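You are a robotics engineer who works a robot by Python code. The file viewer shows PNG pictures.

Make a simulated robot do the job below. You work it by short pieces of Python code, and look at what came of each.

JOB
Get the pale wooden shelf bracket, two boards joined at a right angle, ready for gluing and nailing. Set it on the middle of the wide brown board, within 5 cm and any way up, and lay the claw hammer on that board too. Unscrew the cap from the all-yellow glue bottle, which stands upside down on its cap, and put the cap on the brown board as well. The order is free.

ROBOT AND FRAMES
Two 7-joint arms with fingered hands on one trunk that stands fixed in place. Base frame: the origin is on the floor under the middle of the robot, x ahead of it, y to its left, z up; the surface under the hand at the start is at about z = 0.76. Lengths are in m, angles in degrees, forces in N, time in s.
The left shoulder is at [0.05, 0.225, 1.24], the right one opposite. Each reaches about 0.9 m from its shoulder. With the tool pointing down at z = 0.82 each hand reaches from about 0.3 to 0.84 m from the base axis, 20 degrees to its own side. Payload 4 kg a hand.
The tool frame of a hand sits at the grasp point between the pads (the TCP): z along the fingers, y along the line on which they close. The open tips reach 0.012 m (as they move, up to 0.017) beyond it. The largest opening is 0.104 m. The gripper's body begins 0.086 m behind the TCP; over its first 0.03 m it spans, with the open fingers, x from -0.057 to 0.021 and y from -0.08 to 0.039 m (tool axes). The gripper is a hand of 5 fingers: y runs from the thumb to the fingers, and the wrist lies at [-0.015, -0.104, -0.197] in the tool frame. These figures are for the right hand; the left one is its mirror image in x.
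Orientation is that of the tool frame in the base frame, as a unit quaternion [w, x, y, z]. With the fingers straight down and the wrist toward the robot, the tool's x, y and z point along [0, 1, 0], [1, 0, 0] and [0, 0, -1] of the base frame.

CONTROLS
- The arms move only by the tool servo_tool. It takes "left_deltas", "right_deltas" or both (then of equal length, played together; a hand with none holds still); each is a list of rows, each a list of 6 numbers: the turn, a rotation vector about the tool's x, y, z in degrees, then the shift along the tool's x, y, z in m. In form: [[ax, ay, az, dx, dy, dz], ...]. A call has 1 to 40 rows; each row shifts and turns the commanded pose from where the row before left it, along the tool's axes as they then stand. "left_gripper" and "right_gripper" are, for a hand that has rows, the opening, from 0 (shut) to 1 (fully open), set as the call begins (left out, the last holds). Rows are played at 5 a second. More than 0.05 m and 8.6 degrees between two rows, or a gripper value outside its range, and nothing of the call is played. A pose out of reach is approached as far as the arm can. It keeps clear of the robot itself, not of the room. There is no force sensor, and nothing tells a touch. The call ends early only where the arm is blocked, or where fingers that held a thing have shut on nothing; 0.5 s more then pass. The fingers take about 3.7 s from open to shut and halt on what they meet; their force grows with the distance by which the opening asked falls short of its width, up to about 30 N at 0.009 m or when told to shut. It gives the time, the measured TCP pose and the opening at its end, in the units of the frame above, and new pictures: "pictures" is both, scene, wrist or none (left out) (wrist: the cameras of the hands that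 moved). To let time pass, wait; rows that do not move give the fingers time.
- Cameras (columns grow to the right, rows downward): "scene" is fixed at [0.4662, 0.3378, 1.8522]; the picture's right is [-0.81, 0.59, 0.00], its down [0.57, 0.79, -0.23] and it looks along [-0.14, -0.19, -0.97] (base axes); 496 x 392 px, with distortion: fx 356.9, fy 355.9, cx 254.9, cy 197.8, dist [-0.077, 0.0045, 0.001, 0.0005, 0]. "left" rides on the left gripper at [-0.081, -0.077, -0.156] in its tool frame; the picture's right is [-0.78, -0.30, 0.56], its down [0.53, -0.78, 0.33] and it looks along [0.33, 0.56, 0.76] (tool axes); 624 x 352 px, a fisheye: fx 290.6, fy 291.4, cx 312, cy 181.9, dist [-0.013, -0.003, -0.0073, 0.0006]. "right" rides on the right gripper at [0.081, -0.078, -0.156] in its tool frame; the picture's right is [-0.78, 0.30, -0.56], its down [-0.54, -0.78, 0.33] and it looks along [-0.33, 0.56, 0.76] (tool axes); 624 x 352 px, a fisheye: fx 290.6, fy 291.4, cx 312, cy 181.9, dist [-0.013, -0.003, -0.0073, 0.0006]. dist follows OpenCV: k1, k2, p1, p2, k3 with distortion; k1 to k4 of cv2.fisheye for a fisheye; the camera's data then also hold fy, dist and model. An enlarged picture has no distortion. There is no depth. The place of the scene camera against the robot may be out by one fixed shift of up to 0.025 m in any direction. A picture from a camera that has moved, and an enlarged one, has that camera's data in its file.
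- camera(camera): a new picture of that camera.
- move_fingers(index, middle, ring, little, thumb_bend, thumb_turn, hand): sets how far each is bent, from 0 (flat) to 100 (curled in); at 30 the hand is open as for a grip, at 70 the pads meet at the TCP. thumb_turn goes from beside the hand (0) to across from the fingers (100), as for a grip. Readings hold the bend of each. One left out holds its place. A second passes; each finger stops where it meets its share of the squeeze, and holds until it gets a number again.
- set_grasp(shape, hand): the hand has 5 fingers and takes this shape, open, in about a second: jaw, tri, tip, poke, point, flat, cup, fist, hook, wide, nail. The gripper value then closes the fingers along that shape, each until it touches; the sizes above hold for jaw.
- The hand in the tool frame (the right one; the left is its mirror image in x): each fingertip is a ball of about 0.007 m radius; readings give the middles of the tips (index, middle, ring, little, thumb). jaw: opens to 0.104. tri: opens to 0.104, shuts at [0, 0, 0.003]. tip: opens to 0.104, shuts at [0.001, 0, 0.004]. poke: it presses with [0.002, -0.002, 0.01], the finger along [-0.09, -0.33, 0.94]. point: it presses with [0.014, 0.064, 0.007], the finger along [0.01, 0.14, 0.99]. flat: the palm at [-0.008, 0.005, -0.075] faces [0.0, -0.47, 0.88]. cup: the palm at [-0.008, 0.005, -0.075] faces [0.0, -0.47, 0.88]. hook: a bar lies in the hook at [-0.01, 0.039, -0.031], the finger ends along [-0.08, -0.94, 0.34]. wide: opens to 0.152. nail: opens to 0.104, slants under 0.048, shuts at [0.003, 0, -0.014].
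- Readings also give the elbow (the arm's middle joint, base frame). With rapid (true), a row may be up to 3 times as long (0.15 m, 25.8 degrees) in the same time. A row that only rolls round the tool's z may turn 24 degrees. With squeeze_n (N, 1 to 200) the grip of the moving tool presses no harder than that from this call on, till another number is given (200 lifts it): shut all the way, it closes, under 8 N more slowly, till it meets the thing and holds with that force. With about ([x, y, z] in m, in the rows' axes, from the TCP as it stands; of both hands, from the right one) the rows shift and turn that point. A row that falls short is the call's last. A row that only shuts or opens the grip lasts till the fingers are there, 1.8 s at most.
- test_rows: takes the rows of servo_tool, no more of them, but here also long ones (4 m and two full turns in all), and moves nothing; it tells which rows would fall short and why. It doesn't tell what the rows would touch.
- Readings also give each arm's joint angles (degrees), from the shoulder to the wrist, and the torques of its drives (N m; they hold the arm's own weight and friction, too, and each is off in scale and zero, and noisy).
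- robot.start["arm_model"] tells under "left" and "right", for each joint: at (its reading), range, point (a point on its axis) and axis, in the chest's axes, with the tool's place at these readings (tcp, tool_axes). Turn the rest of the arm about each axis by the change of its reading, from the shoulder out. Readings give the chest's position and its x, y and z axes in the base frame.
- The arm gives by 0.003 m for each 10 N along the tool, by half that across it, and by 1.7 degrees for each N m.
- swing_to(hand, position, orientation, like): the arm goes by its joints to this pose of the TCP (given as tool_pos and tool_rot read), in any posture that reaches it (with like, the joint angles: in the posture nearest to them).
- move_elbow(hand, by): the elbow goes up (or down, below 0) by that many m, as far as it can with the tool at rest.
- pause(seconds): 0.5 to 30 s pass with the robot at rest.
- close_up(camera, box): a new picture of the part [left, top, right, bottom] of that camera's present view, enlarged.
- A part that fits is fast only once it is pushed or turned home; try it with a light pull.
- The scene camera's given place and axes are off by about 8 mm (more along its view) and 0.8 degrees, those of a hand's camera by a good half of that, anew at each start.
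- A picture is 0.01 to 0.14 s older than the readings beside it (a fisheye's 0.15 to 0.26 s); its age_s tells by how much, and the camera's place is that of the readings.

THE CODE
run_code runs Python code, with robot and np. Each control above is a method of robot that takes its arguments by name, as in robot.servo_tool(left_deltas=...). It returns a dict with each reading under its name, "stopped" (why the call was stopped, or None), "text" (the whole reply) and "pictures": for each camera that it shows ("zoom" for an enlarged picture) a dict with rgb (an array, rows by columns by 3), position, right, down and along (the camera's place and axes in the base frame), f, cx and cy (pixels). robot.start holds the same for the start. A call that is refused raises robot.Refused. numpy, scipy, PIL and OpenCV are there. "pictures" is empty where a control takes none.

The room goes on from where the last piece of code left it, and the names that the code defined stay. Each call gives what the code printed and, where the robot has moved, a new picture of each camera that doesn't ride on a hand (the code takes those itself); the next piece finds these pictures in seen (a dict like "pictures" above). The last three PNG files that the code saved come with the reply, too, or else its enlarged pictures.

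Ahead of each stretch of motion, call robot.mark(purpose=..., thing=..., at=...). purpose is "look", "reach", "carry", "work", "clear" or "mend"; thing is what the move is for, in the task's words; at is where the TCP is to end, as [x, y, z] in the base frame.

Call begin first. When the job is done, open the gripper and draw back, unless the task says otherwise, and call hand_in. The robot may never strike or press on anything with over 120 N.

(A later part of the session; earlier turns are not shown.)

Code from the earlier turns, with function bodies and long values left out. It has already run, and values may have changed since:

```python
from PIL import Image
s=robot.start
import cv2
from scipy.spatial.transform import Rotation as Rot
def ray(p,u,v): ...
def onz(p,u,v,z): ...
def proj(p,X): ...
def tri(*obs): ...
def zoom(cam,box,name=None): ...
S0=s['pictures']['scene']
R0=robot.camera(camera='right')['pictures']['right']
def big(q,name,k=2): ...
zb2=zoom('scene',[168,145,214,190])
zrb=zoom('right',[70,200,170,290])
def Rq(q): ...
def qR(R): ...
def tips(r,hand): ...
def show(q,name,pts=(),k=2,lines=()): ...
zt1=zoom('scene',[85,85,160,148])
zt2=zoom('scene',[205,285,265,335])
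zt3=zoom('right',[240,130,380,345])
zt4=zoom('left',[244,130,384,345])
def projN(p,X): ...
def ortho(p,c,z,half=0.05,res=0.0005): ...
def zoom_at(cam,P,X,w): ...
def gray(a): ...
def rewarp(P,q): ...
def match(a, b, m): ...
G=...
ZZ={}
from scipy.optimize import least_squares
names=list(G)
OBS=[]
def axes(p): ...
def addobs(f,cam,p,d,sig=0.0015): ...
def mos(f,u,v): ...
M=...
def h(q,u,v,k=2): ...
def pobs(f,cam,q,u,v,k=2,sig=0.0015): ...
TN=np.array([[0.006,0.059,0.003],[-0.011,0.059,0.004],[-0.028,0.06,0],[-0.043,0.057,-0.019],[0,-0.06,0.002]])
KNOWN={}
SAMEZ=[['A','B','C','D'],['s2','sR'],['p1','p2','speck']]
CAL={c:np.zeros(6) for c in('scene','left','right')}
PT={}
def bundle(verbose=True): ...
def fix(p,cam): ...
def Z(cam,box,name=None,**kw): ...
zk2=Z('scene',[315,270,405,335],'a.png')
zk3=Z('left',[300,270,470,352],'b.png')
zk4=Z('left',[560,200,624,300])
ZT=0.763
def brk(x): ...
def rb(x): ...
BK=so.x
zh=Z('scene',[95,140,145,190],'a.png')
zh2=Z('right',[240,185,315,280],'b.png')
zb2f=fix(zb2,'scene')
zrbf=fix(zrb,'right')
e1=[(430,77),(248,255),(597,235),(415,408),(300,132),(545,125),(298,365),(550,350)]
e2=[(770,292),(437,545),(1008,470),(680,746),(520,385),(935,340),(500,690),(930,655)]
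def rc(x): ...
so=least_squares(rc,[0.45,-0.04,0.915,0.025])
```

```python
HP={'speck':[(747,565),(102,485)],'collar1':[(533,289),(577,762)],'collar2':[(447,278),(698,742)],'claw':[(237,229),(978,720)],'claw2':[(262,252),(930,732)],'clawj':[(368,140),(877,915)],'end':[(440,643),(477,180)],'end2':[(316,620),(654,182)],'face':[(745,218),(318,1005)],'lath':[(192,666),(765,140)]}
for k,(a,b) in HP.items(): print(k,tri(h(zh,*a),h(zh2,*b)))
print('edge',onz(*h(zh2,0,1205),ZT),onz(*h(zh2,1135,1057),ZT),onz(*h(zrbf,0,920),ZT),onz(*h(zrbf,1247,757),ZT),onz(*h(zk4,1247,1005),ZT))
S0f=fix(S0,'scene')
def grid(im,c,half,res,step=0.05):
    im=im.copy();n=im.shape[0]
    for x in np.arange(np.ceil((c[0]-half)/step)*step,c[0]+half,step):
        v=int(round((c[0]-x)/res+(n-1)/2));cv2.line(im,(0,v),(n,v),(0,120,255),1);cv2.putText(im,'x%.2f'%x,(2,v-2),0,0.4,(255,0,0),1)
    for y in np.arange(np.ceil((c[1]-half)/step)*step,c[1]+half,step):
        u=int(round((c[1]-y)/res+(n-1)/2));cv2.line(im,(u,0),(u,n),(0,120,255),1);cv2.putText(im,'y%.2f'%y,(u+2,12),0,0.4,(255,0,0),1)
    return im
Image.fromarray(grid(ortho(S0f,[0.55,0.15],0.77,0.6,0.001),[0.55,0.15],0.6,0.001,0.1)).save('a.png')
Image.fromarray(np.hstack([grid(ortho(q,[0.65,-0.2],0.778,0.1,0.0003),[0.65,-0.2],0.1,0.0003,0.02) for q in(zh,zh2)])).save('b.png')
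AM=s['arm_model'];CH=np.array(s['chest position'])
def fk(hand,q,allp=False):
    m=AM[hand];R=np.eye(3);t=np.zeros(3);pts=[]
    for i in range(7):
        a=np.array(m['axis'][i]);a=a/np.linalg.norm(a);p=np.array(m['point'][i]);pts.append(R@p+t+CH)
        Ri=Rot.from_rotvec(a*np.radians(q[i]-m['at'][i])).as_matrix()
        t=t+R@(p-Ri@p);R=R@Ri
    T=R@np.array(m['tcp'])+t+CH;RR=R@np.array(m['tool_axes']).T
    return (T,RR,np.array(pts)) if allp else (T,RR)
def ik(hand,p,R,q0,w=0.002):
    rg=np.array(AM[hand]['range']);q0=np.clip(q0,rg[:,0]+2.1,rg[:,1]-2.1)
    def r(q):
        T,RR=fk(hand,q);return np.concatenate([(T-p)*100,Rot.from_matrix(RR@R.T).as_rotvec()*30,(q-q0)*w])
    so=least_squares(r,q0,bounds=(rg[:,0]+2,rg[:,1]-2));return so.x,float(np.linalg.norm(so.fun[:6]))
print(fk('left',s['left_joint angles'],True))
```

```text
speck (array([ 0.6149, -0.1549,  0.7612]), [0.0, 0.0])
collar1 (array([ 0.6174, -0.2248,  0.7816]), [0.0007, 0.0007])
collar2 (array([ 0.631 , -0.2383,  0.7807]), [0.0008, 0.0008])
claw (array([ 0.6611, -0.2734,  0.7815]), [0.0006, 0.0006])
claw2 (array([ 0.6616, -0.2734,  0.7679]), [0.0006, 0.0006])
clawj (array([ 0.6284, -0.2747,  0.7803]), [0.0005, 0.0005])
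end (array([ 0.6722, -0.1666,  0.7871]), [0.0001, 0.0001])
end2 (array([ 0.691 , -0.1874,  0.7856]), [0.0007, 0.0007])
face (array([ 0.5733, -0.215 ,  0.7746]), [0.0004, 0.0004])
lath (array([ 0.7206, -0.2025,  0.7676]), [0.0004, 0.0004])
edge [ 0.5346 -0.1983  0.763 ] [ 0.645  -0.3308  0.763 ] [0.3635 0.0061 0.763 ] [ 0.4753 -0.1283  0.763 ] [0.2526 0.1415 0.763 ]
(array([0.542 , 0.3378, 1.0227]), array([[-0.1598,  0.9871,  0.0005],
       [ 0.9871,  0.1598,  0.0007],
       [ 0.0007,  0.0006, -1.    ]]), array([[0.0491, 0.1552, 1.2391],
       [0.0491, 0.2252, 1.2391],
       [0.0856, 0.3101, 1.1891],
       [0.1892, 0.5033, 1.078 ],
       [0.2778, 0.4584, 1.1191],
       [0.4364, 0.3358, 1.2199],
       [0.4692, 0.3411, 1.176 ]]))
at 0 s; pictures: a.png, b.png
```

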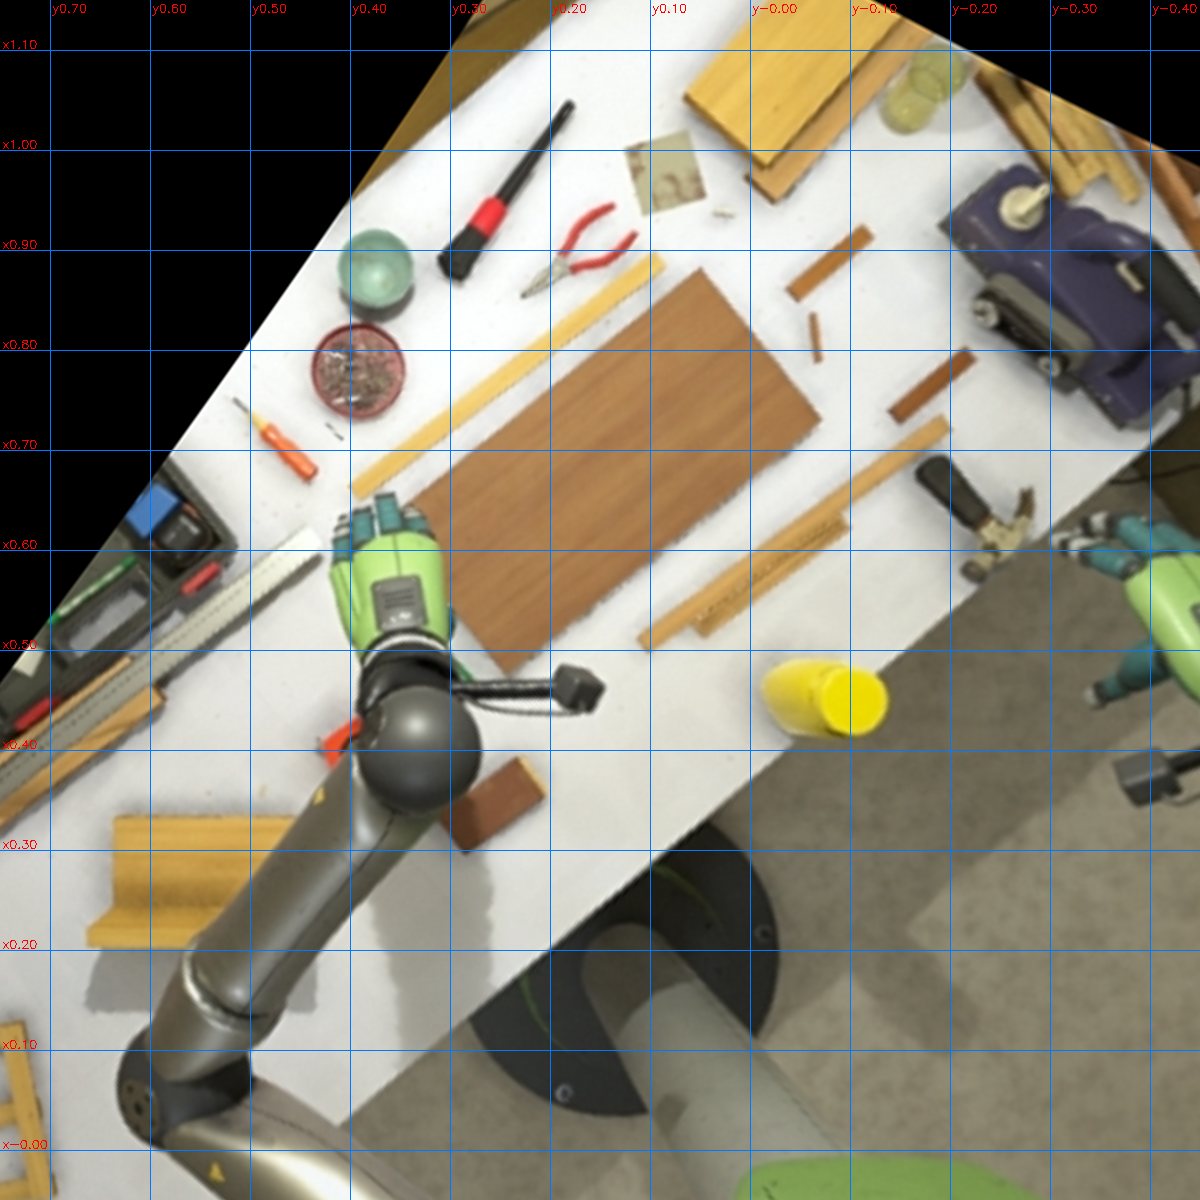

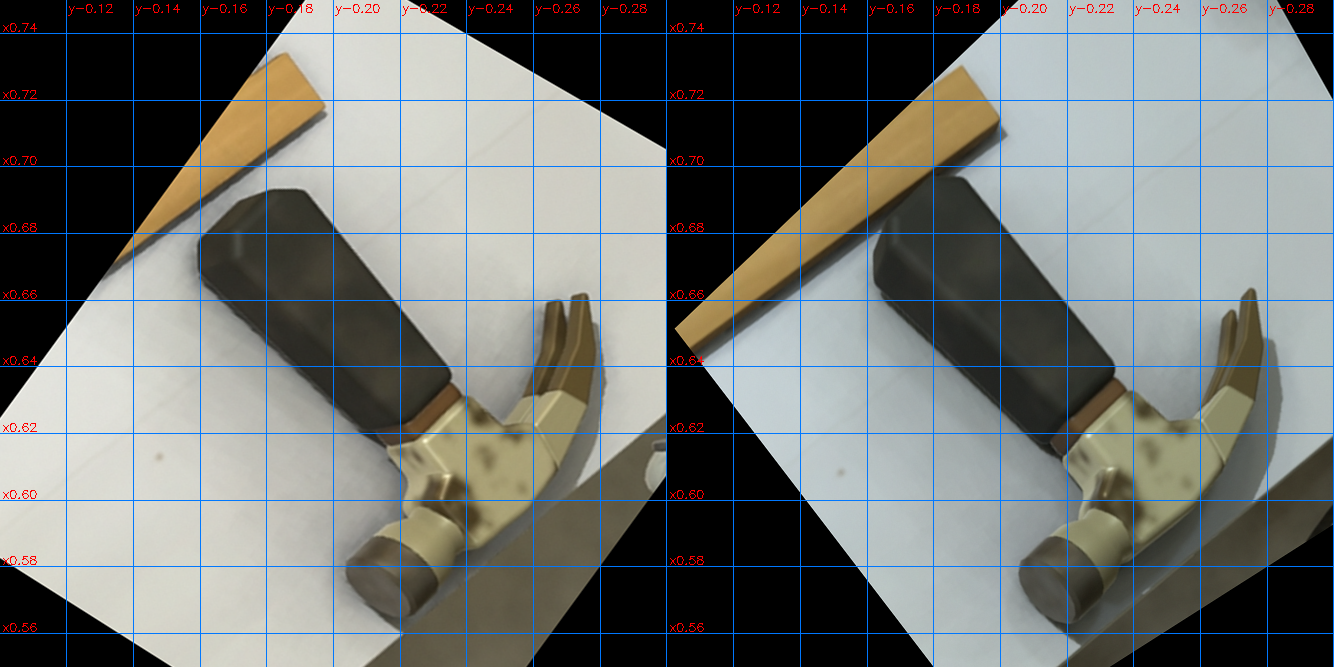

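```python
ZT=0.7615
BC=np.array([0.4526,-0.0435])
ims=[[grid(ortho(q,BC,z,0.07,0.0003),BC,0.07,0.0003,0.02) for z in (0.765,0.80,0.87)] for q in(zb2f,zrbf)]
for r_ in ims:
    for im in r_: cv2.circle(im,(233,233),3,(255,0,0),-1)
Image.fromarray(np.vstack([np.hstack(r_) for r_ in ims])).save('a.png')
def Rdown(yaw,pitch=0,roll=0):
    a=np.radians(yaw);y=np.array([np.cos(a),np.sin(a),0]);z=np.array([0,0,-1.]);R=np.array([np.cross(y,z),y,z]).T
    return R@Rot.from_euler('XY',[pitch,roll],degrees=True).as_matrix()
qr=np.array(s['right_joint angles']);ql=np.array(s['left_joint angles'])
for p_,yaw in(([0.635,-0.22,0.775],-46.6),([0.735,-0.01,0.79],-46.6),([0.735,-0.01,0.79],-20),([0.735,-0.01,0.79],0),([0.735,-0.01,0.79],30)):
    print(p_,yaw,ik('right',np.array(p_),Rdown(yaw),qr))
for p_,yaw in(([0.237,0.53,0.84],0),([0.237,0.53,0.95],0),([0.643,0.12,0.85],39),([0.643,0.12,0.85],-51),([0.452,-0.043,0.905],-90),([0.452,-0.043,0.905],-45),([0.452,-0.043,0.905],0),([0.452,-0.043,0.905],45),([0.452,-0.043,0.905],90),([0.452,-0.043,0.905],-135)):
    print(p_,yaw,ik('left',np.array(p_),Rdown(yaw),ql))
```

```text
[0.635, -0.22, 0.775] -46.6 (array([ 47.9173,  24.9193, -64.8499,  71.9446,  15.6786, -82.5117,
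        92.6357]), 0.0009207753757290191)
[0.735, -0.01, 0.79] -46.6 (array([ 66.1477, -19.7344, -76.7112,   6.7911,  25.7261, -62.7352,
        90.8828]), 2.5472863813823943)
[0.735, -0.01, 0.79] -20 (array([ 63.7157, -11.6048, -72.8247,  19.0564,  24.5931, -53.4134,
        68.1121]), 0.009560923121674128)
[0.735, -0.01, 0.79] 0 (array([ 60.8694,  -2.8977, -69.3914,  32.2296,  29.3665, -47.6587,
        47.0885]), 0.004101835054134933)
[0.735, -0.01, 0.79] 30 (array([ 60.411 ,  -1.5962, -59.098 ,  27.2329,  53.7268, -39.9211,
        -7.005 ]), 0.007076581543170352)
[0.237, 0.53, 0.84] 0 (array([  64.4339,  116.1801, -116.9837,  117.5076,   32.6081,   -5.2521,
         45.9344]), 0.0033685248330660293)
[0.237, 0.53, 0.95] 0 (array([ 30.4634, 129.2878, -85.1063, 126.3469,  45.559 ,   3.8343,
        47.6034]), 0.001987286795753718)
[0.643, 0.12, 0.85] 39 (array([ 44.9717,  11.2319, -48.81  ,  75.6706,   2.6453, -93.2694,
        77.1907]), 0.0010570962487244644)
[0.643, 0.12, 0.85] -51 (array([ 43.9335,  22.0054, -38.8228,  72.2123,  56.7951, -65.0839,
       -27.0342]), 0.0016438125329542301)
[0.452, -0.043, 0.905] -90 (array([ 41.111 ,  16.8789, -49.84  ,  99.7166,  63.8357, -80.5674,
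       -31.5753]), 0.0010698954124705512)
[0.452, -0.043, 0.905] -45 (array([ 38.3163,  19.1077, -56.8172, 112.847 ,  31.5502, -79.574 ,
        22.4467]), 0.0003893972329631938)
[0.452, -0.043, 0.905] 0 (array([  36.6422,    8.769 ,  -61.7863,  111.801 ,    3.9342, -103.8609,
         63.0198]), 0.0008997317656249051)
[0.452, -0.043, 0.905] 45 (array([  74.0093,    2.6827,  -97.1915,   97.284 ,   49.0195, -113.    ,
        137.6277]), 0.002792195644045821)
[0.452, -0.043, 0.905] 90 (array([  13.2594,  -21.    ,  -33.574 ,   90.9282,  -48.4467, -113.    ,
        103.3772]), 10.908098803387993)
[0.452, -0.043, 0.905] -135 (array([  46.6419,    5.657 ,  -46.5482,   80.2056,   75.7006, -103.7947,
        -76.3726]), 0.0017948010485055906)
at 0 s; pictures: a.png
```

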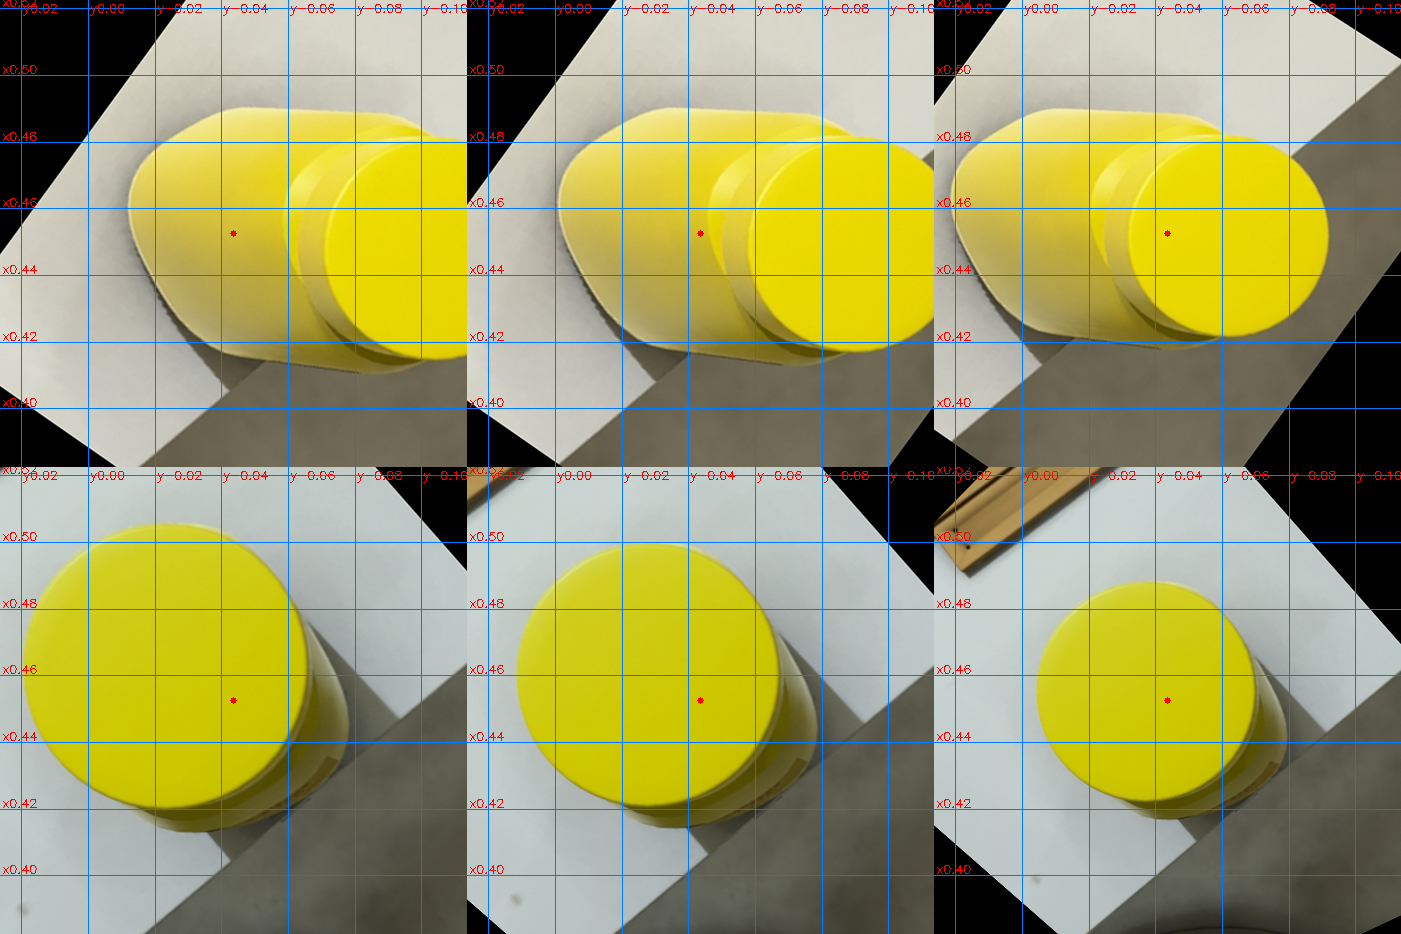

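```python
from scipy.spatial.transform import Slerp
from scipy.ndimage import gaussian_filter1d
CMD={hd:(np.array(s[hd+'_tool_pos']),Rq(s[hd+'_tool_rot'])) for hd in('left','right')}
LAST=s
def dense(start,wps,v,w,blend):
    P=[start]+[(np.array(p,float),R) for p,R in wps];T=[0]
    for (p0,R0_),(p1,R1) in zip(P[:-1],P[1:]):
        T.append(T[-1]+max(np.linalg.norm(p1-p0)/v,np.degrees(Rot.from_matrix(R0_.T@R1).magnitude())/w,1e-3))
    T=np.array(T);dt=0.05;t=np.clip(np.arange(-blend,T[-1]+blend+dt,dt),0,T[-1])
    pos=np.stack([np.interp(t,T,[p[0][i] for p in P]) for i in range(3)],1)
    q=Slerp(T,Rot.from_matrix([p[1] for p in P]))(t).as_quat()
    for i in range(1,len(q)):
        if q[i]@q[i-1]<0:q[i]*=-1
    n=max(1,int(round(blend/dt)));k=np.ones(n)/n
    X=np.stack([np.convolve(c,k,'valid') for c in np.hstack([pos,q]).T],1)
    return X,T[-1]+blend
def plan(hand,wps,v=0.04,w=8,blend=2,n=None,start=None):
    start=start or CMD[hand];X,D=dense(start,wps,v,w,blend);n=n or max(1,int(np.ceil(D-1e-6)))
    idx=np.linspace(0,len(X)-1,n+1);Y=np.stack([np.interp(idx,np.arange(len(X)),c) for c in X.T],1)
    poses=[start]+[(y[:3],Rot.from_quat(y[3:]).as_matrix()) for y in Y[1:-1]]+[(np.array(wps[-1][0],float),wps[-1][1])]
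    return poses
def rows_of(poses):
    return [[float(x) for x in np.concatenate([np.degrees(Rot.from_matrix(a[1].T@b[1]).as_rotvec()),a[1].T@(b[0]-a[0])]).round(6)] for a,b in zip(poses[:-1],poses[1:])]
def report(r,hands=('left','right')):
    global LAST;LAST=r
    print('t',r['clock'],'stopped',r['stopped'])
    for hd in hands:
        p=np.array(r[hd+'_tool_pos']);R=Rq(r[hd+'_tool_rot'])
        print(hd,p,'err',p-CMD[hd][0],np.degrees(Rot.from_matrix(R@CMD[hd][1].T).as_rotvec()).round(1),'w',r[hd+'_grip_width'],'bend',r[hd+'_bend'],'\n  q',r[hd+'_joint angles'],'tq',r[hd+'_joint torques'],'elbow',r[hd+'_elbow'])
def play(left=None,right=None,**kw):
    a={}
    for hd,ps in(('left',left),('right',right)):
        if ps: a[hd+'_deltas']=rows_of(ps)
    r=robot.servo_tool(**a,**kw)
    for hd,ps in(('left',left),('right',right)):
        if ps: CMD[hd]=ps[-1]
    report(r,[k[:-7] for k in a])
    if r['stopped']:
        print(r['text'])
        for k in a: hd=k[:-7];CMD[hd]=(np.array(r[hd+'_tool_pos']),Rq(r[hd+'_tool_rot']))
    return r
def test(hand,poses): print(robot.test_rows(**{hand+'_deltas':rows_of(poses)})['text'])
def still(hand,n): return [CMD[hand]]*(n+1)
Bc=np.mean([PT[k] for k in 'ABCD'],0);bu=(PT['B']+PT['C']-PT['A']-PT['D']);bu[2]=0;bu/=np.linalg.norm(bu);bv=np.array([-bu[1],bu[0],0]);UP=np.array([0,0,1.])
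def onboard(u,v,z): X=Bc+u*bu+v*bv;X[2]=z;return X
hd_=np.array([0.727,0.687,0]);HG=np.array([0.6243,-0.2315,0.776])+0.017*hd_
for roll in(8,-8):print(roll,Rdown(-46.6,0,roll)[:,2])
RH=Rdown(-46.6,0,8);RP=Rdown(-30,0,8);HPl=onboard(0.138,-0.02,0.79);print(HG,HPl)
print(ik('right',HPl,RP,qr))
test('right',[CMD['right'],(HG+0.07*UP,RH),(HG,RH),(HG+0.07*UP,RH),(HPl+0.06*UP,RP),(HPl,RP)])
```

```text
8 [ 0.1011  0.0956 -0.9903]
-8 [-0.1011 -0.0956 -0.9903]
[ 0.6367 -0.2198  0.776 ] [0.7482 0.0283 0.79  ]
(array([ 65.2785, -19.4082, -74.5184,   6.8478,  26.0691, -47.4712,
        80.7458]), 1.2184467635342506)
right hand would fall short: row 5 (row 5: the arm would meet the robot's body; short by 0.044 m and 0.0 degrees; no clear posture reaches the last pose from here)
right fingertips at the last pose, as now bent (base frame): [[0.802, 0.006, 0.787], [0.794, -0.009, 0.784], [0.786, -0.024, 0.786], [0.775, -0.039, 0.802], [0.697, 0.059, 0.788]]
at 0 s; pictures: scene
```

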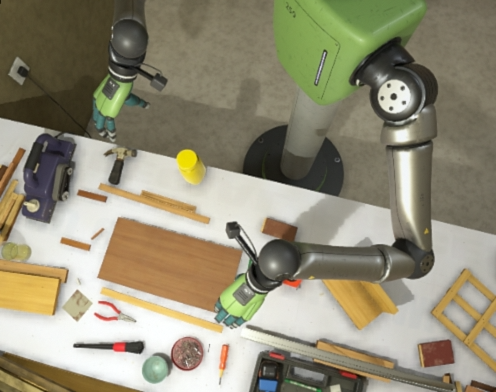

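```python
HF=np.array([(-0.053,-0.045),(-0.028,-0.049),(-0.054,0.0),(-0.046,0.033),(-0.018,0.057),(0.066,0.017),(0.072,0.008),(0.072,-0.008),(0.066,-0.017),(0,-0.013),(0.03,-0.015)])
def foot(u,v,yaw):
    a=np.radians(yaw+90);d=np.array([np.cos(a),np.sin(a),0]);l=np.array([d[1],-d[0],0])
    X=HF[:,:1]*d+HF[:,1:]*l;return np.stack([u+X@bu,v+X@bv],1)
out=[]
for yaw in range(-60,50,10):
    best=None
    for u in np.arange(0.1,0.18,0.004):
        for v in np.arange(-0.07,0.03,0.004):
            f=foot(u,v,yaw);m=min(0.2015-f[:,0].max(),0.097-abs(f[:,1]).max())
            g=np.hypot(np.maximum(abs(f[:,0]+0.016)-0.103,0),np.maximum(abs(f[:,1]-0.012)-0.0525,0)).min()
            if m>0.003 and g>0.010:
                R=Rdown(yaw,5,12);wr=onboard(u,v,0.79)+R@[-0.015,-0.104,-0.197];d=np.linalg.norm(wr-[0.05,-0.225,1.24])
                if best is None or d<best[0]:best=(d,u,v,m,g)
    if best: print(yaw,np.array(best),ik('right',onboard(best[1],best[2],0.79),Rdown(yaw,5,12),qr))
```

```text
-60 [ 0.7011  0.112  -0.038   0.0057  0.0122] (array([ 66.0965, -21.    , -88.7091,  10.2583,  39.2363, -64.1162,
       112.4372]), 1.7399869382353106)
-50 [ 0.6889  0.116  -0.038   0.005   0.0108] (array([ 65.605 , -21.    , -81.842 ,   7.9367,  33.8908, -58.1498,
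       101.5059]), 0.6846847736377929)
-40 [ 0.6884  0.128  -0.03    0.0064  0.0117] (array([ 65.4634, -19.6489, -72.5017,   6.9395,  28.1611, -51.609 ,
        89.2049]), 0.6365365837440959)
-30 [0.7225 0.136  0.014  0.0058 0.0107] (array([ 66.2741, -18.6526, -73.4392,   6.7751,  33.1651, -44.0313,
        78.0655]), 3.688372411404427)
-20 [0.7298 0.14   0.026  0.0034 0.0103] (array([ 66.4823, -17.3765, -71.7335,   6.7716,  37.7858, -39.0178,
        64.5553]), 4.379767608896395)
at 0 s; pictures: none, as the robot has not moved
```

```python
print(Rdown(0,4,0)[:,2])
HG[2]=0.782
for yaw,u,v in((50,0.135,-0.046),(45,0.135,-0.042),(55,0.13,-0.046)):
    f=foot(u,v,yaw);m=min(0.2015-f[:,0].max(),0.097-abs(f[:,1]).max())
    g=np.hypot(np.maximum(abs(f[:,0]+0.014)-0.103,0),np.maximum(abs(f[:,1]-0.018)-0.0525,0)).min()
    for pit in(0,-3):
        RH=Rdown(-46.6,pit,0);RP=Rdown(yaw,pit,0);HPl=onboard(u,v,0.795)
        print(yaw,m,g,HPl,ik('right',HPl,RP,qr))
        test('right',[CMD['right'],(HG+0.07*UP,RH),(HG,RH),(HG+0.06*UP,RH),(HPl+0.05*UP,RP),(HPl,RP)])
```

```text
[-0.0698  0.     -0.9976]
50 0.005865146537336469 0.0074501157220829214 [0.7261 0.0143 0.795 ] (array([ 65.5852, -10.2451, -42.3871,   7.3123,  65.2615, -43.4062,
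       -50.3701]), 0.35005484276954446)
right hand would fall short: row 5 (row 5: joint 4 at its end (1 is at the shoulder); short by 0.006 m and 0.0 degrees; no clear posture reaches the last pose from here; it does with the tool turned by [3.0, -30.0, 0.0] degrees about the base axes)
right fingertips at the last pose, as now bent (base frame): [[0.759, 0.063, 0.791], [0.772, 0.053, 0.79], [0.785, 0.042, 0.794], [0.796, 0.031, 0.813], [0.688, -0.03, 0.792]]
50 0.005865146537336469 0.0074501157220829214 [0.7261 0.0143 0.795 ] (array([ 62.3448,  -7.0535, -43.9203,  14.9034,  66.634 , -42.9585,
       -48.6334]), 0.022762821956419408)
every row is in reach
right fingertips at the last pose, as now bent (base frame): [[0.759, 0.063, 0.795], [0.772, 0.053, 0.794], [0.785, 0.042, 0.798], [0.795, 0.03, 0.816], [0.688, -0.03, 0.789]]
45 0.009060988186069763 0.0 [0.7293 0.0168 0.795 ] (array([ 65.3173, -10.5985, -44.6109,   8.0193,  63.1956, -41.0929,
       -42.6123]), 0.15136629241521052)
right hand would fall short: row 5 (row 5: the arm is stretched; short by 0.006 m and 0.0 degrees; no clear posture reaches the last pose from here; it does with the tool turned by [0.0, -30.0, 0.0] degrees about the base axes)
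right fingertips at the last pose, as now bent (base frame): [[0.766, 0.063, 0.791], [0.779, 0.052, 0.79], [0.791, 0.04, 0.794], [0.8, 0.028, 0.813], [0.688, -0.024, 0.792]]
45 0.009060988186069763 0.0 [0.7293 0.0168 0.795 ] (array([ 60.9866,  -5.5921, -48.7704,  19.8981,  63.9174, -40.7802,
       -37.2248]), 0.013293647350924085)
every row is in reach
right fingertips at the last pose, as now bent (base frame): [[0.766, 0.063, 0.795], [0.779, 0.052, 0.794], [0.791, 0.04, 0.798], [0.799, 0.027, 0.816], [0.688, -0.024, 0.789]]
55 0.008130772735779529 0.01339506344239625 [0.723  0.0182 0.795 ] (array([ 65.7351, -10.2789, -41.3088,   7.0323,  66.994 , -45.5886,
       -56.513 ]), 0.7166308729881381)
right hand would fall short: row 5 (row 5: joint 4 at its end (1 is at the shoulder); short by 0.02 m and 0.0 degrees; no clear posture reaches the last pose from here; it does with the tool turned by [5.0, -30.0, 0.0] degrees about the base axes)
right fingertips at the last pose, as now bent (base frame): [[0.751, 0.07, 0.791], [0.766, 0.061, 0.79], [0.78, 0.051, 0.794], [0.791, 0.041, 0.813], [0.689, -0.03, 0.792]]
55 0.008130772735779529 0.01339506344239625 [0.723  0.0182 0.795 ] (array([ 64.9241,  -9.6204, -38.8259,   7.4426,  68.6461, -44.4818,
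       -59.9582]), 0.29169948920078775)
every row is in reach
right fingertips at the last pose, as now bent (base frame): [[0.751, 0.07, 0.794], [0.766, 0.061, 0.794], [0.779, 0.051, 0.797], [0.79, 0.04, 0.816], [0.689, -0.029, 0.789]]
at 0 s; pictures: scene
```

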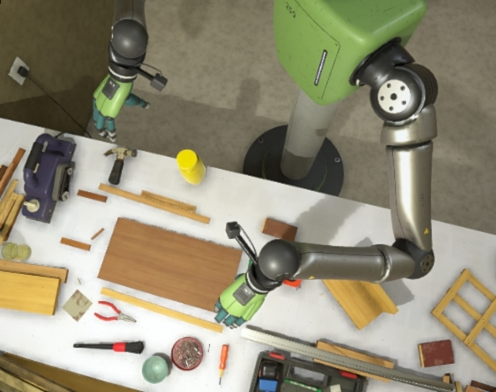

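```python
RH=Rdown(-46.6,-5,0);HG[2]=0.783
robot.mark(purpose='reach',thing='claw hammer',at=HG.tolist())
r=robot.set_grasp(shape='tri',hand='right');report(r,['right']);print(r['right_fingertips'])
ps=plan('right',[(HG+[-0.005,0.003,0.11],RH),(HG+0.05*UP,RH)]);print(len(ps))
r=play(right=ps,right_gripper=0.5,pictures='wrist');print(r['right_fingertips'])
R1=robot.camera(camera='right')['pictures']['right'];show(fix(R1,'right'),'a.png',tips(r,'right'))
zh3r=zoom_at('right',R1,[0.64,-0.215,0.775],110);zh3=fix(zh3r,'right')
HT={k:tri(h(zh,*a),h(zh2,*b))[0] for k,(a,b) in HP.items()};print(list(HT))
show(zh3,'b.png',list(HT.values()))
```

```text
t 0.9 stopped None
right [ 0.5192 -0.149   1.0669] err [0. 0. 0.] [ 0.1 -0.1  0. ] w 0.1023 bend [31.0, 30.0, 92.0, 92.0, 30.0, 97.0] 
  q [63.1, 43.7, -53.2, 120.5, 50.0, -92.9, 51.9] tq [16.5, 0.2, 9.32, 1.9, -0.53, 0.45, 0.02] elbow [0.2905, -0.4543, 1.1334]
[[0.0077, 0.0585, 0.0033], [-0.0087, 0.0589, 0.0042], [-0.0246, -0.008, -0.0494], [-0.0359, -0.0089, -0.0569], [0.0001, -0.0593, 0.0014]]
12
t 3.5 stopped None
right [ 0.6365 -0.2194  0.8314] err [-0.0002  0.0004 -0.0016] [0.1 0.1 0.3] w 0.0519 bend [50.0, 50.0, 95.0, 96.0, 50.0, 100.0] 
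  q [49.6, 26.8, -63.7, 80.4, 12.5, -90.3, 92.2] tq [18.75, -0.42, 8.28, 5.06, -0.83, -0.03, 0.09] elbow [0.2992, -0.3671, 1.0389]
[[0.0093, 0.0333, 0.0042], [-0.0092, 0.0331, 0.0043], [-0.0252, -0.0068, -0.0555], [-0.0363, -0.0076, -0.0603], [-0.0001, -0.0341, 0.0029]]
['speck', 'collar1', 'collar2', 'claw', 'claw2', 'clawj', 'end', 'end2', 'face', 'lath']
at 4 s; pictures: scene, a.png, b.png
```

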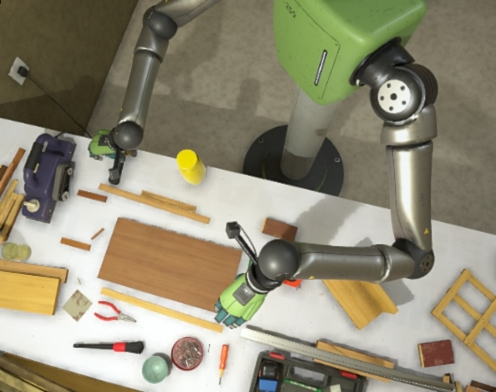

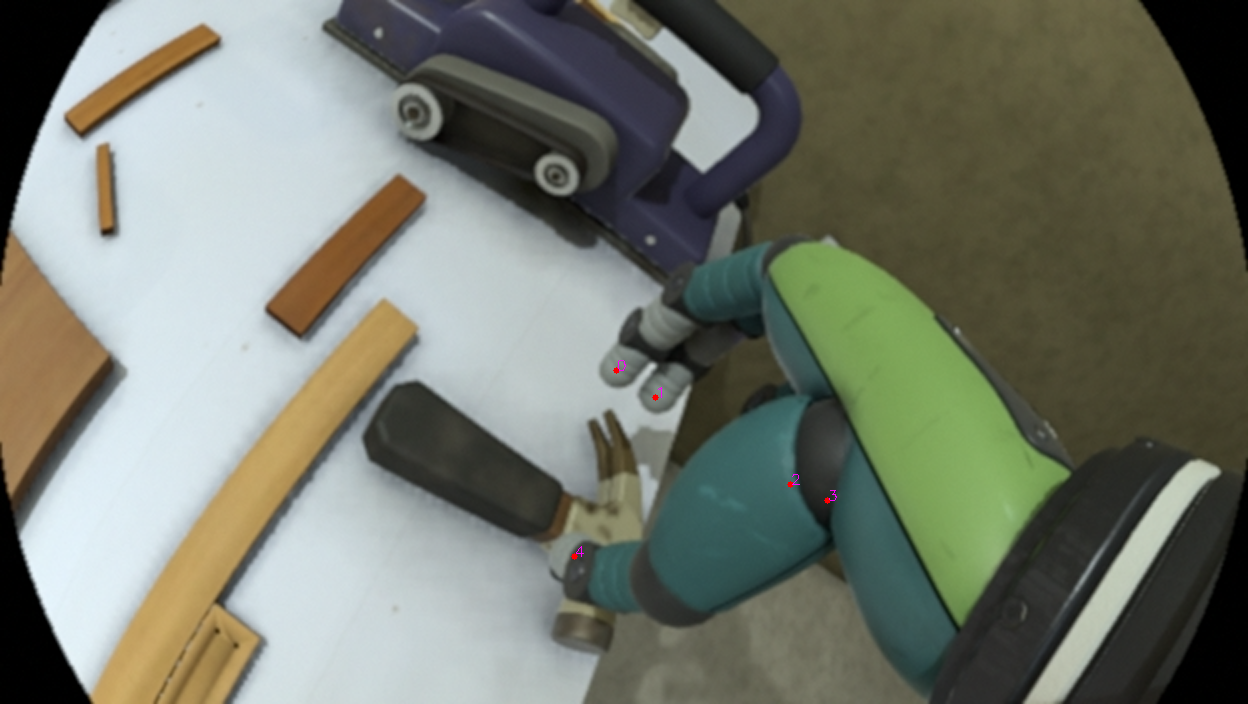

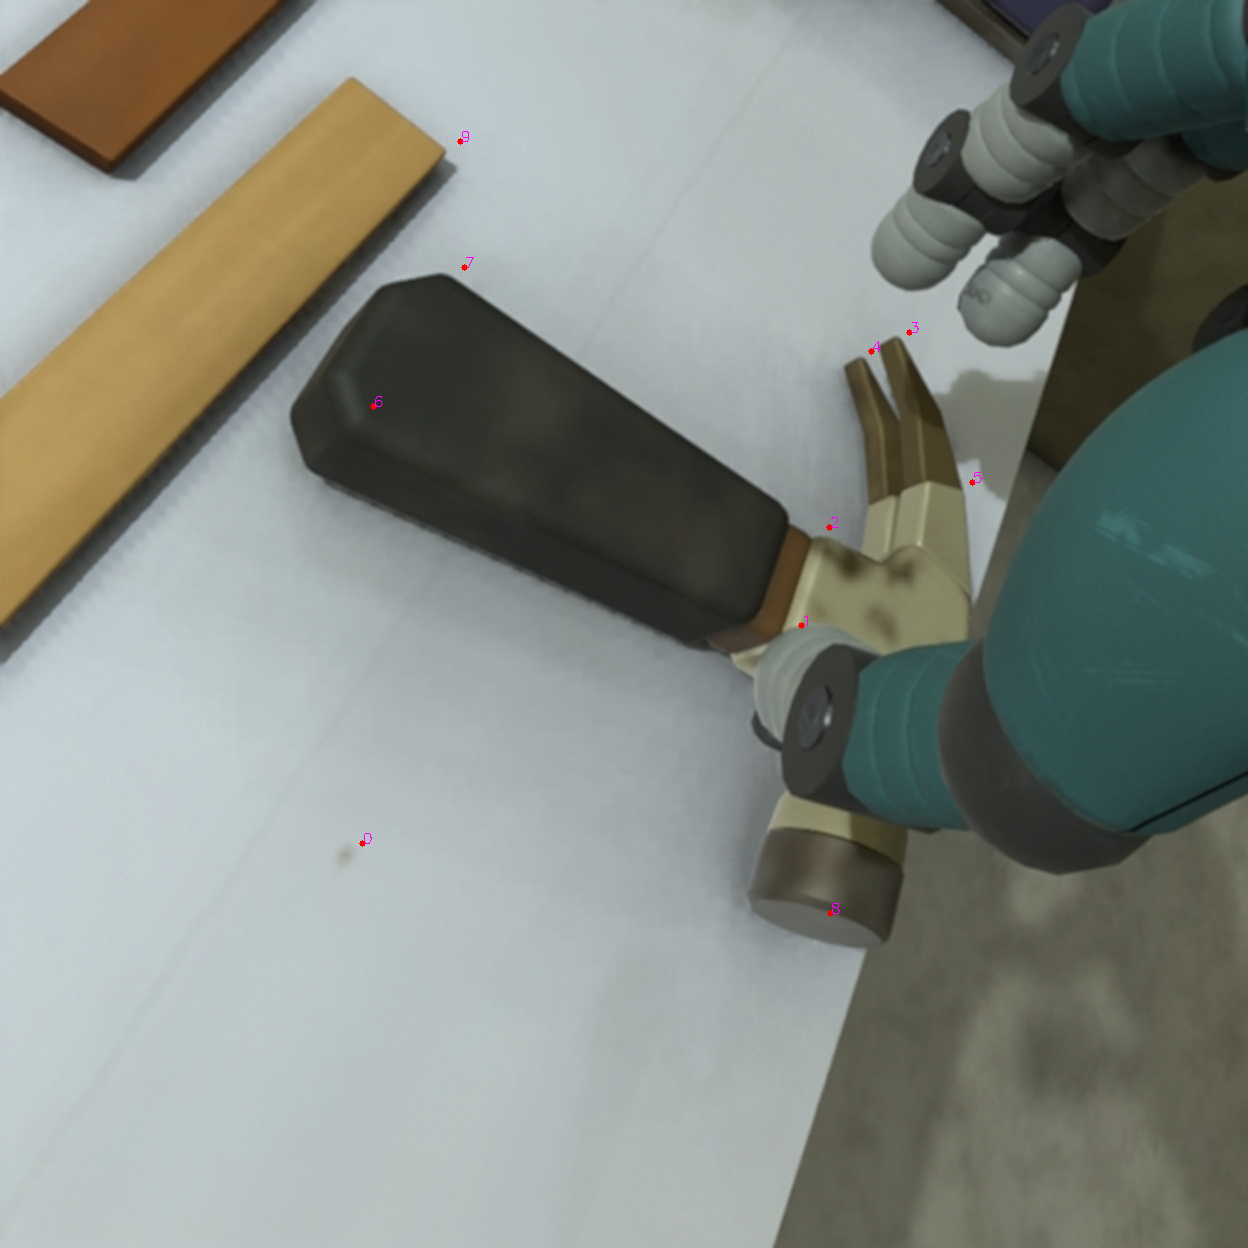

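```python
def raw(q,P): return dict(q,**{k:P[k] for k in('position','right','down','along')})
N={'speck':(345,856),'collar2':(814,540),'claw':(893,341),'claw2':(857,361),'clawj':(960,490),'end':(356,418),'lath':(445,151)}
for k,(a,b) in HP.items():
    if k in('end2','face'):continue
    pobs('h'+k,'scene',raw(zh,S0),*a,sig=0.0008);pobs('h'+k,'right',raw(zh2,R0),*b,sig=0.0015)
    if k in N: pobs('h'+k,'right',zh3r,*N[k],sig=0.004)
pobs('sR','right',zh3r,352,78,sig=0.004);pobs('B','right',R1,111,354,sig=0.004);pobs('red','right',R1,266,306,sig=0.005);pobs('brn','right',R1,66,114,sig=0.005)
tp=tips(LAST,'right');KNOWN['r1i']=tp[0];KNOWN['r1m']=tp[1]
pobs('r1i','right',zh3r,913,250,sig=0.007);pobs('r1m','right',zh3r,1003,304,sig=0.007)
SAMEZ[2].append('hspeck');SAMEZ[1].append('hlath')
bundle()
```

```text
scene [-0.021   0.0085 -0.016 ] [-0.5761 -0.0058 -0.0276] sd [0.0037 0.0042 0.0029] [0.2268 0.2056 0.1418]
left [-0.0012  0.0055 -0.0013] [0.2788 0.1658 0.1161] sd [0.0014 0.0014 0.0017] [0.1984 0.1854 0.1215]
right [0.0015 0.0013 0.0044] [-0.2778 -0.1848 -0.5244] sd [0.001  0.0009 0.0012] [0.1197 0.1143 0.1386]
A [0.4742 0.246  0.772 ] [0.0012 0.0012 0.0021]
B [ 0.7287 -0.0684  0.7716] [0.0011 0.0009 0.0021]
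C [0.8799 0.054  0.7718] [0.0017 0.0011 0.0021]
D [0.6256 0.3692 0.7719] [0.0016 0.0015 0.0021]
brn [ 0.8639 -0.0362  0.7639] [0.0017 0.0011 0.0023]
dot [0.525  0.0506 0.7666] [0.001  0.0009 0.0023]
hclaw [ 0.662  -0.2727  0.7765] [0.0011 0.0016 0.0028]
hclaw2 [ 0.6622 -0.2725  0.7634] [0.0012 0.0017 0.003 ]
hclawj [ 0.6291 -0.2738  0.7763] [0.001  0.0015 0.0026]
hcollar1 [ 0.6177 -0.2235  0.779 ] [0.0015 0.0017 0.004 ]
hcollar2 [ 0.6314 -0.237   0.7773] [0.001  0.0014 0.0027]
hend [ 0.6724 -0.1653  0.784 ] [0.0012 0.0011 0.003 ]
hlath [ 0.7206 -0.2009  0.7646] [0.0011 0.0011 0.0021]
hspeck [ 0.6148 -0.1532  0.76  ] [0.0009 0.001  0.0023]
lath2 [0.6646 0.4055 0.7645] [0.0018 0.0017 0.0029]
nail [0.6197 0.4006 0.7645] [0.0019 0.0021 0.0035]
p1 [1.0046 0.1288 0.76  ] [0.0023 0.0014 0.0024]
p2 [0.9354 0.109  0.76  ] [0.002  0.0012 0.0024]
piv [0.8814 0.196  0.7674] [0.0021 0.0012 0.0027]
red [ 0.7412 -0.1379  0.7655] [0.0013 0.0011 0.0025]
s2 [0.5114 0.1169 0.7646] [0.001  0.001  0.0021]
sR [ 0.7362 -0.1894  0.7647] [0.0012 0.0011 0.0021]
speck [0.6466 0.4608 0.7605] [0.0018 0.002  0.0024]
rms 0.5633290714961335 [('speck', 'scene', np.float64(3.7)), ('speck', 'left', np.float64(2.3))]
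at 4 s; pictures: none, as the robot has not moved
```

```python
ZT=0.760
HG=np.array([0.6246,-0.2303,0.7765])+0.016*hd_
robot.mark(purpose='reach',thing='claw hammer',at=HG.tolist())
r=play(right=plan('right',[(HG,RH)],v=0.022,blend=1.4))
print(tips(r,'right'))
r=play(right=still('right',1),right_gripper=0.0);print(r['right_fingertips'])
R2=robot.camera(camera='right')['pictures']['right']
show(fix(zoom_at('right',R2,HG,130),'right'),'a.png')
```

```text
t 4.7 stopped None
right [ 0.6353 -0.2178  0.7758] err [-0.0009  0.0015 -0.0007] [ 0.2 -0.   0.4] w 0.0519 bend [50.0, 50.0, 95.0, 96.0, 50.0, 100.0] 
  q [46.2, 24.1, -64.7, 73.2, 9.1, -83.6, 94.3] tq [18.76, -0.31, 7.79, 4.94, -0.8, -0.06, 0.11] elbow [0.2932, -0.3528, 1.019]
[[ 0.6652 -0.2355  0.7745]
 [ 0.6518 -0.2482  0.7743]
 [ 0.6091 -0.2271  0.8305]
 [ 0.6002 -0.2339  0.8351]
 [ 0.6119 -0.1935  0.77  ]]
t 7.0 stopped None
right [ 0.6352 -0.218   0.7757] err [-0.001   0.0013 -0.0008] [0.1 0.2 0.3] w 0.0171 bend [63.0, 65.0, 98.0, 99.0, 61.0, 100.0] 
  q [46.1, 24.2, -64.6, 73.3, 9.1, -83.5, 94.3] tq [19.98, -0.63, 8.58, 4.79, -0.99, -0.14, 0.06] elbow [0.2932, -0.3528, 1.019]
[[0.0093, 0.0147, 0.0042], [-0.0104, 0.0142, 0.0031], [-0.0257, -0.0081, -0.0598], [-0.0356, -0.0067, -0.0654], [0.0006, -0.0183, 0.0012]]
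at 7 s; pictures: scene, a.png
```

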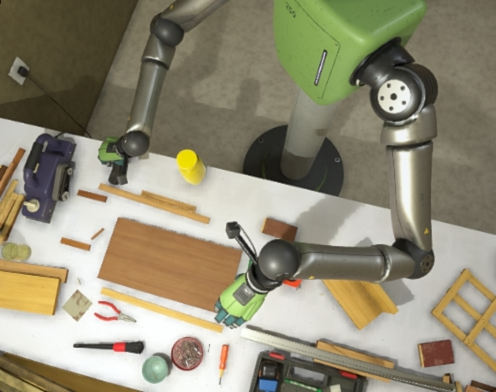

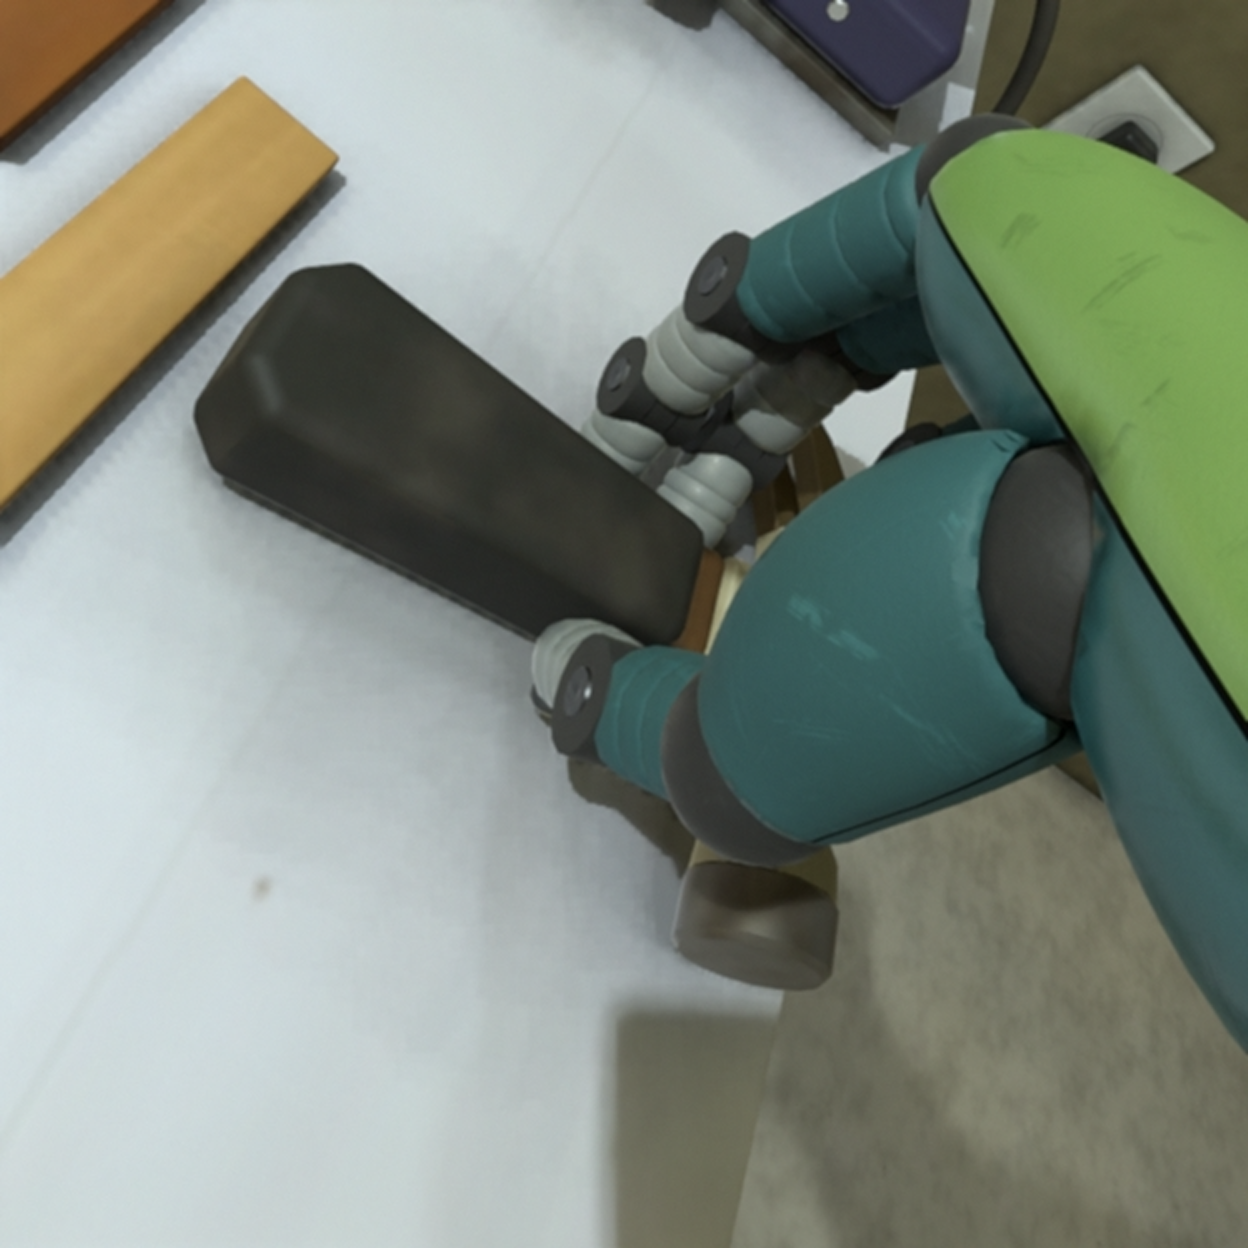

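```python
Bc=np.mean([PT[k] for k in 'ABCD'],0);print(Bc)
RP=Rdown(50,-5,0);HPl=onboard(0.133,-0.044,0.7765+0.012+0.001)
robot.mark(purpose='carry',thing='claw hammer',at=HPl.tolist())
zbefore=zoom_at('right',R2,HG,130);boxH=projN(R2,HG)
r=play(right=plan('right',[(HG+[0.003,0.006,0.04],RH)],v=0.016,blend=1.5));print(r['right_fingertips'])
zafter=zoom_at('right',R2,HG,130)
Image.fromarray(np.hstack([zbefore['rgb'],zafter['rgb']])).save('a.png')
ps=plan('right',[(HG+[0.015,0.04,0.065],Rdown(-35,-5,0)),(HPl+0.045*UP,RP),(HPl+0.02*UP,RP)]);test('right',ps);print(len(ps))
```

```text
[0.6771 0.1502 0.7718]
t 8.5 stopped None
right [ 0.6395 -0.2129  0.8177] err [0.0003 0.0004 0.0012] [ 0.2 -0.1  0.3] w 0.0163 bend [64.0, 65.0, 100.0, 100.0, 61.0, 100.0] 
  q [48.9, 24.9, -64.1, 77.5, 11.2, -88.4, 93.0] tq [20.51, -0.26, 9.28, 5.33, -1.13, -0.2, 0.04] elbow [0.2992, -0.3545, 1.0322]
[[0.0083, 0.0146, 0.0041], [-0.0104, 0.0142, 0.0031], [-0.0244, -0.0042, -0.0659], [-0.0363, -0.0066, -0.0696], [0.0006, -0.0183, 0.0012]]
every row is in reach
right fingertips at the last pose, as now bent (base frame): [[0.73, 0.036, 0.806], [0.743, 0.024, 0.807], [0.739, -0.004, 0.874], [0.747, -0.013, 0.878], [0.715, 0.006, 0.805]]
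16
at 8 s; pictures: scene, a.png
```

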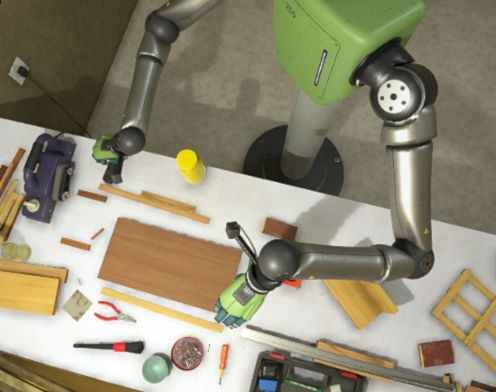

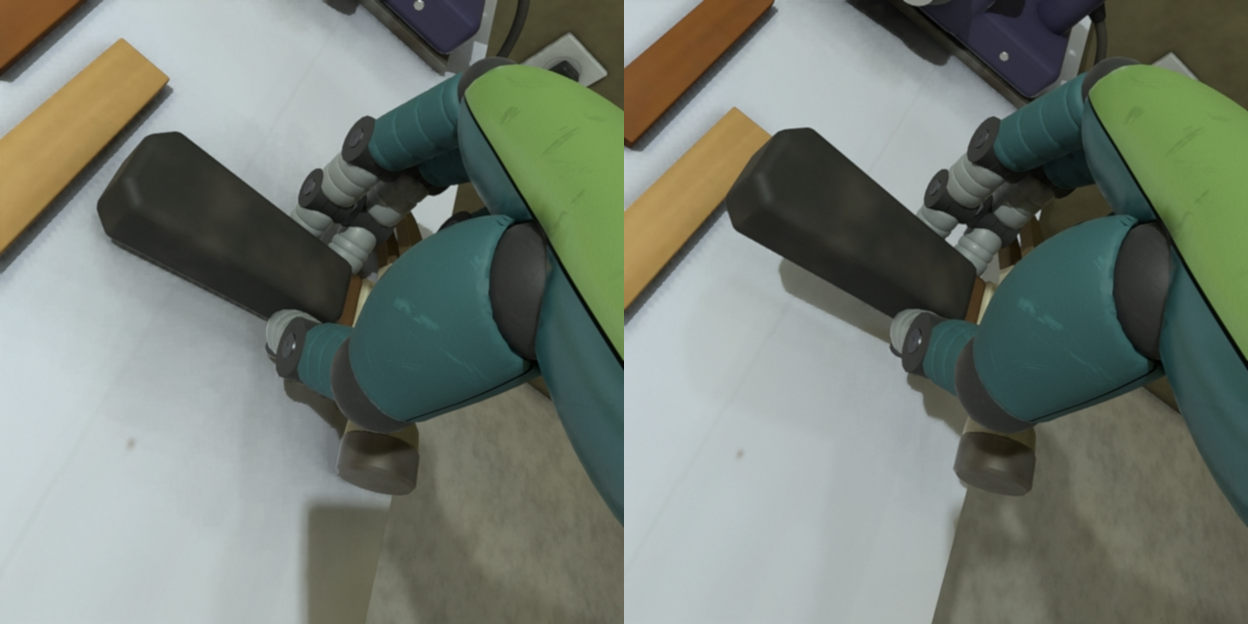

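```python
def cyl_d(X,c=BC,r=0.037,ztop=0.915):
    return np.hypot(max(np.linalg.norm(X[:2]-c)-r,0),max(X[2]-ztop,0))
def arm_check(hand,ps):
    q=np.array(LAST[hand+'_joint angles']);sg=1 if hand=='right' else -1;out=[]
    for p,R in ps:
        q,e=ik(hand,p,R,q);_,_,J=fk(hand,q,True)
        out.append([min(cyl_d(J[3]+t*(J[5]-J[3])) for t in np.linspace(0,1,12)),cyl_d(p+R@[sg*0.081,-0.078,-0.156]),e])
    out=np.array(out);print('forearm axis / camera to bottle',out[:,:2].min(0),'ik',out[:,2].max(),'q',q.round(0));return out
o=arm_check('right',ps)
if o[:,0].min()>0.08 and o[:,1].min()>0.06:
    r=play(right=ps)
    R3=robot.camera(camera='right')['pictures']['right'];show(fix(R3,'right'),'a.png',[PT[k] for k in 'ABCD'])
    q=Z('scene',[85,180,195,280],'b.png')
```

```text
forearm axis / camera to bottle [0.129  0.1238] ik 0.0010727309586716061 q [ 63.  -1. -62.  25.  80. -40. -41.]
t 12.0 stopped None
right [0.7269 0.0197 0.8094] err [ 0.0004  0.0006 -0.0001] [ 0.4 -0.   0.1] w 0.0159 bend [64.0, 65.0, 100.0, 100.0, 62.0, 100.0] 
  q [63.3, -1.0, -66.3, 25.1, 84.6, -39.4, -40.9] tq [25.25, -4.19, 5.62, 5.69, 0.55, 0.99, 0.06] elbow [0.3668, -0.2015, 1.089]
at 12 s; pictures: scene, a.png, b.png
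```

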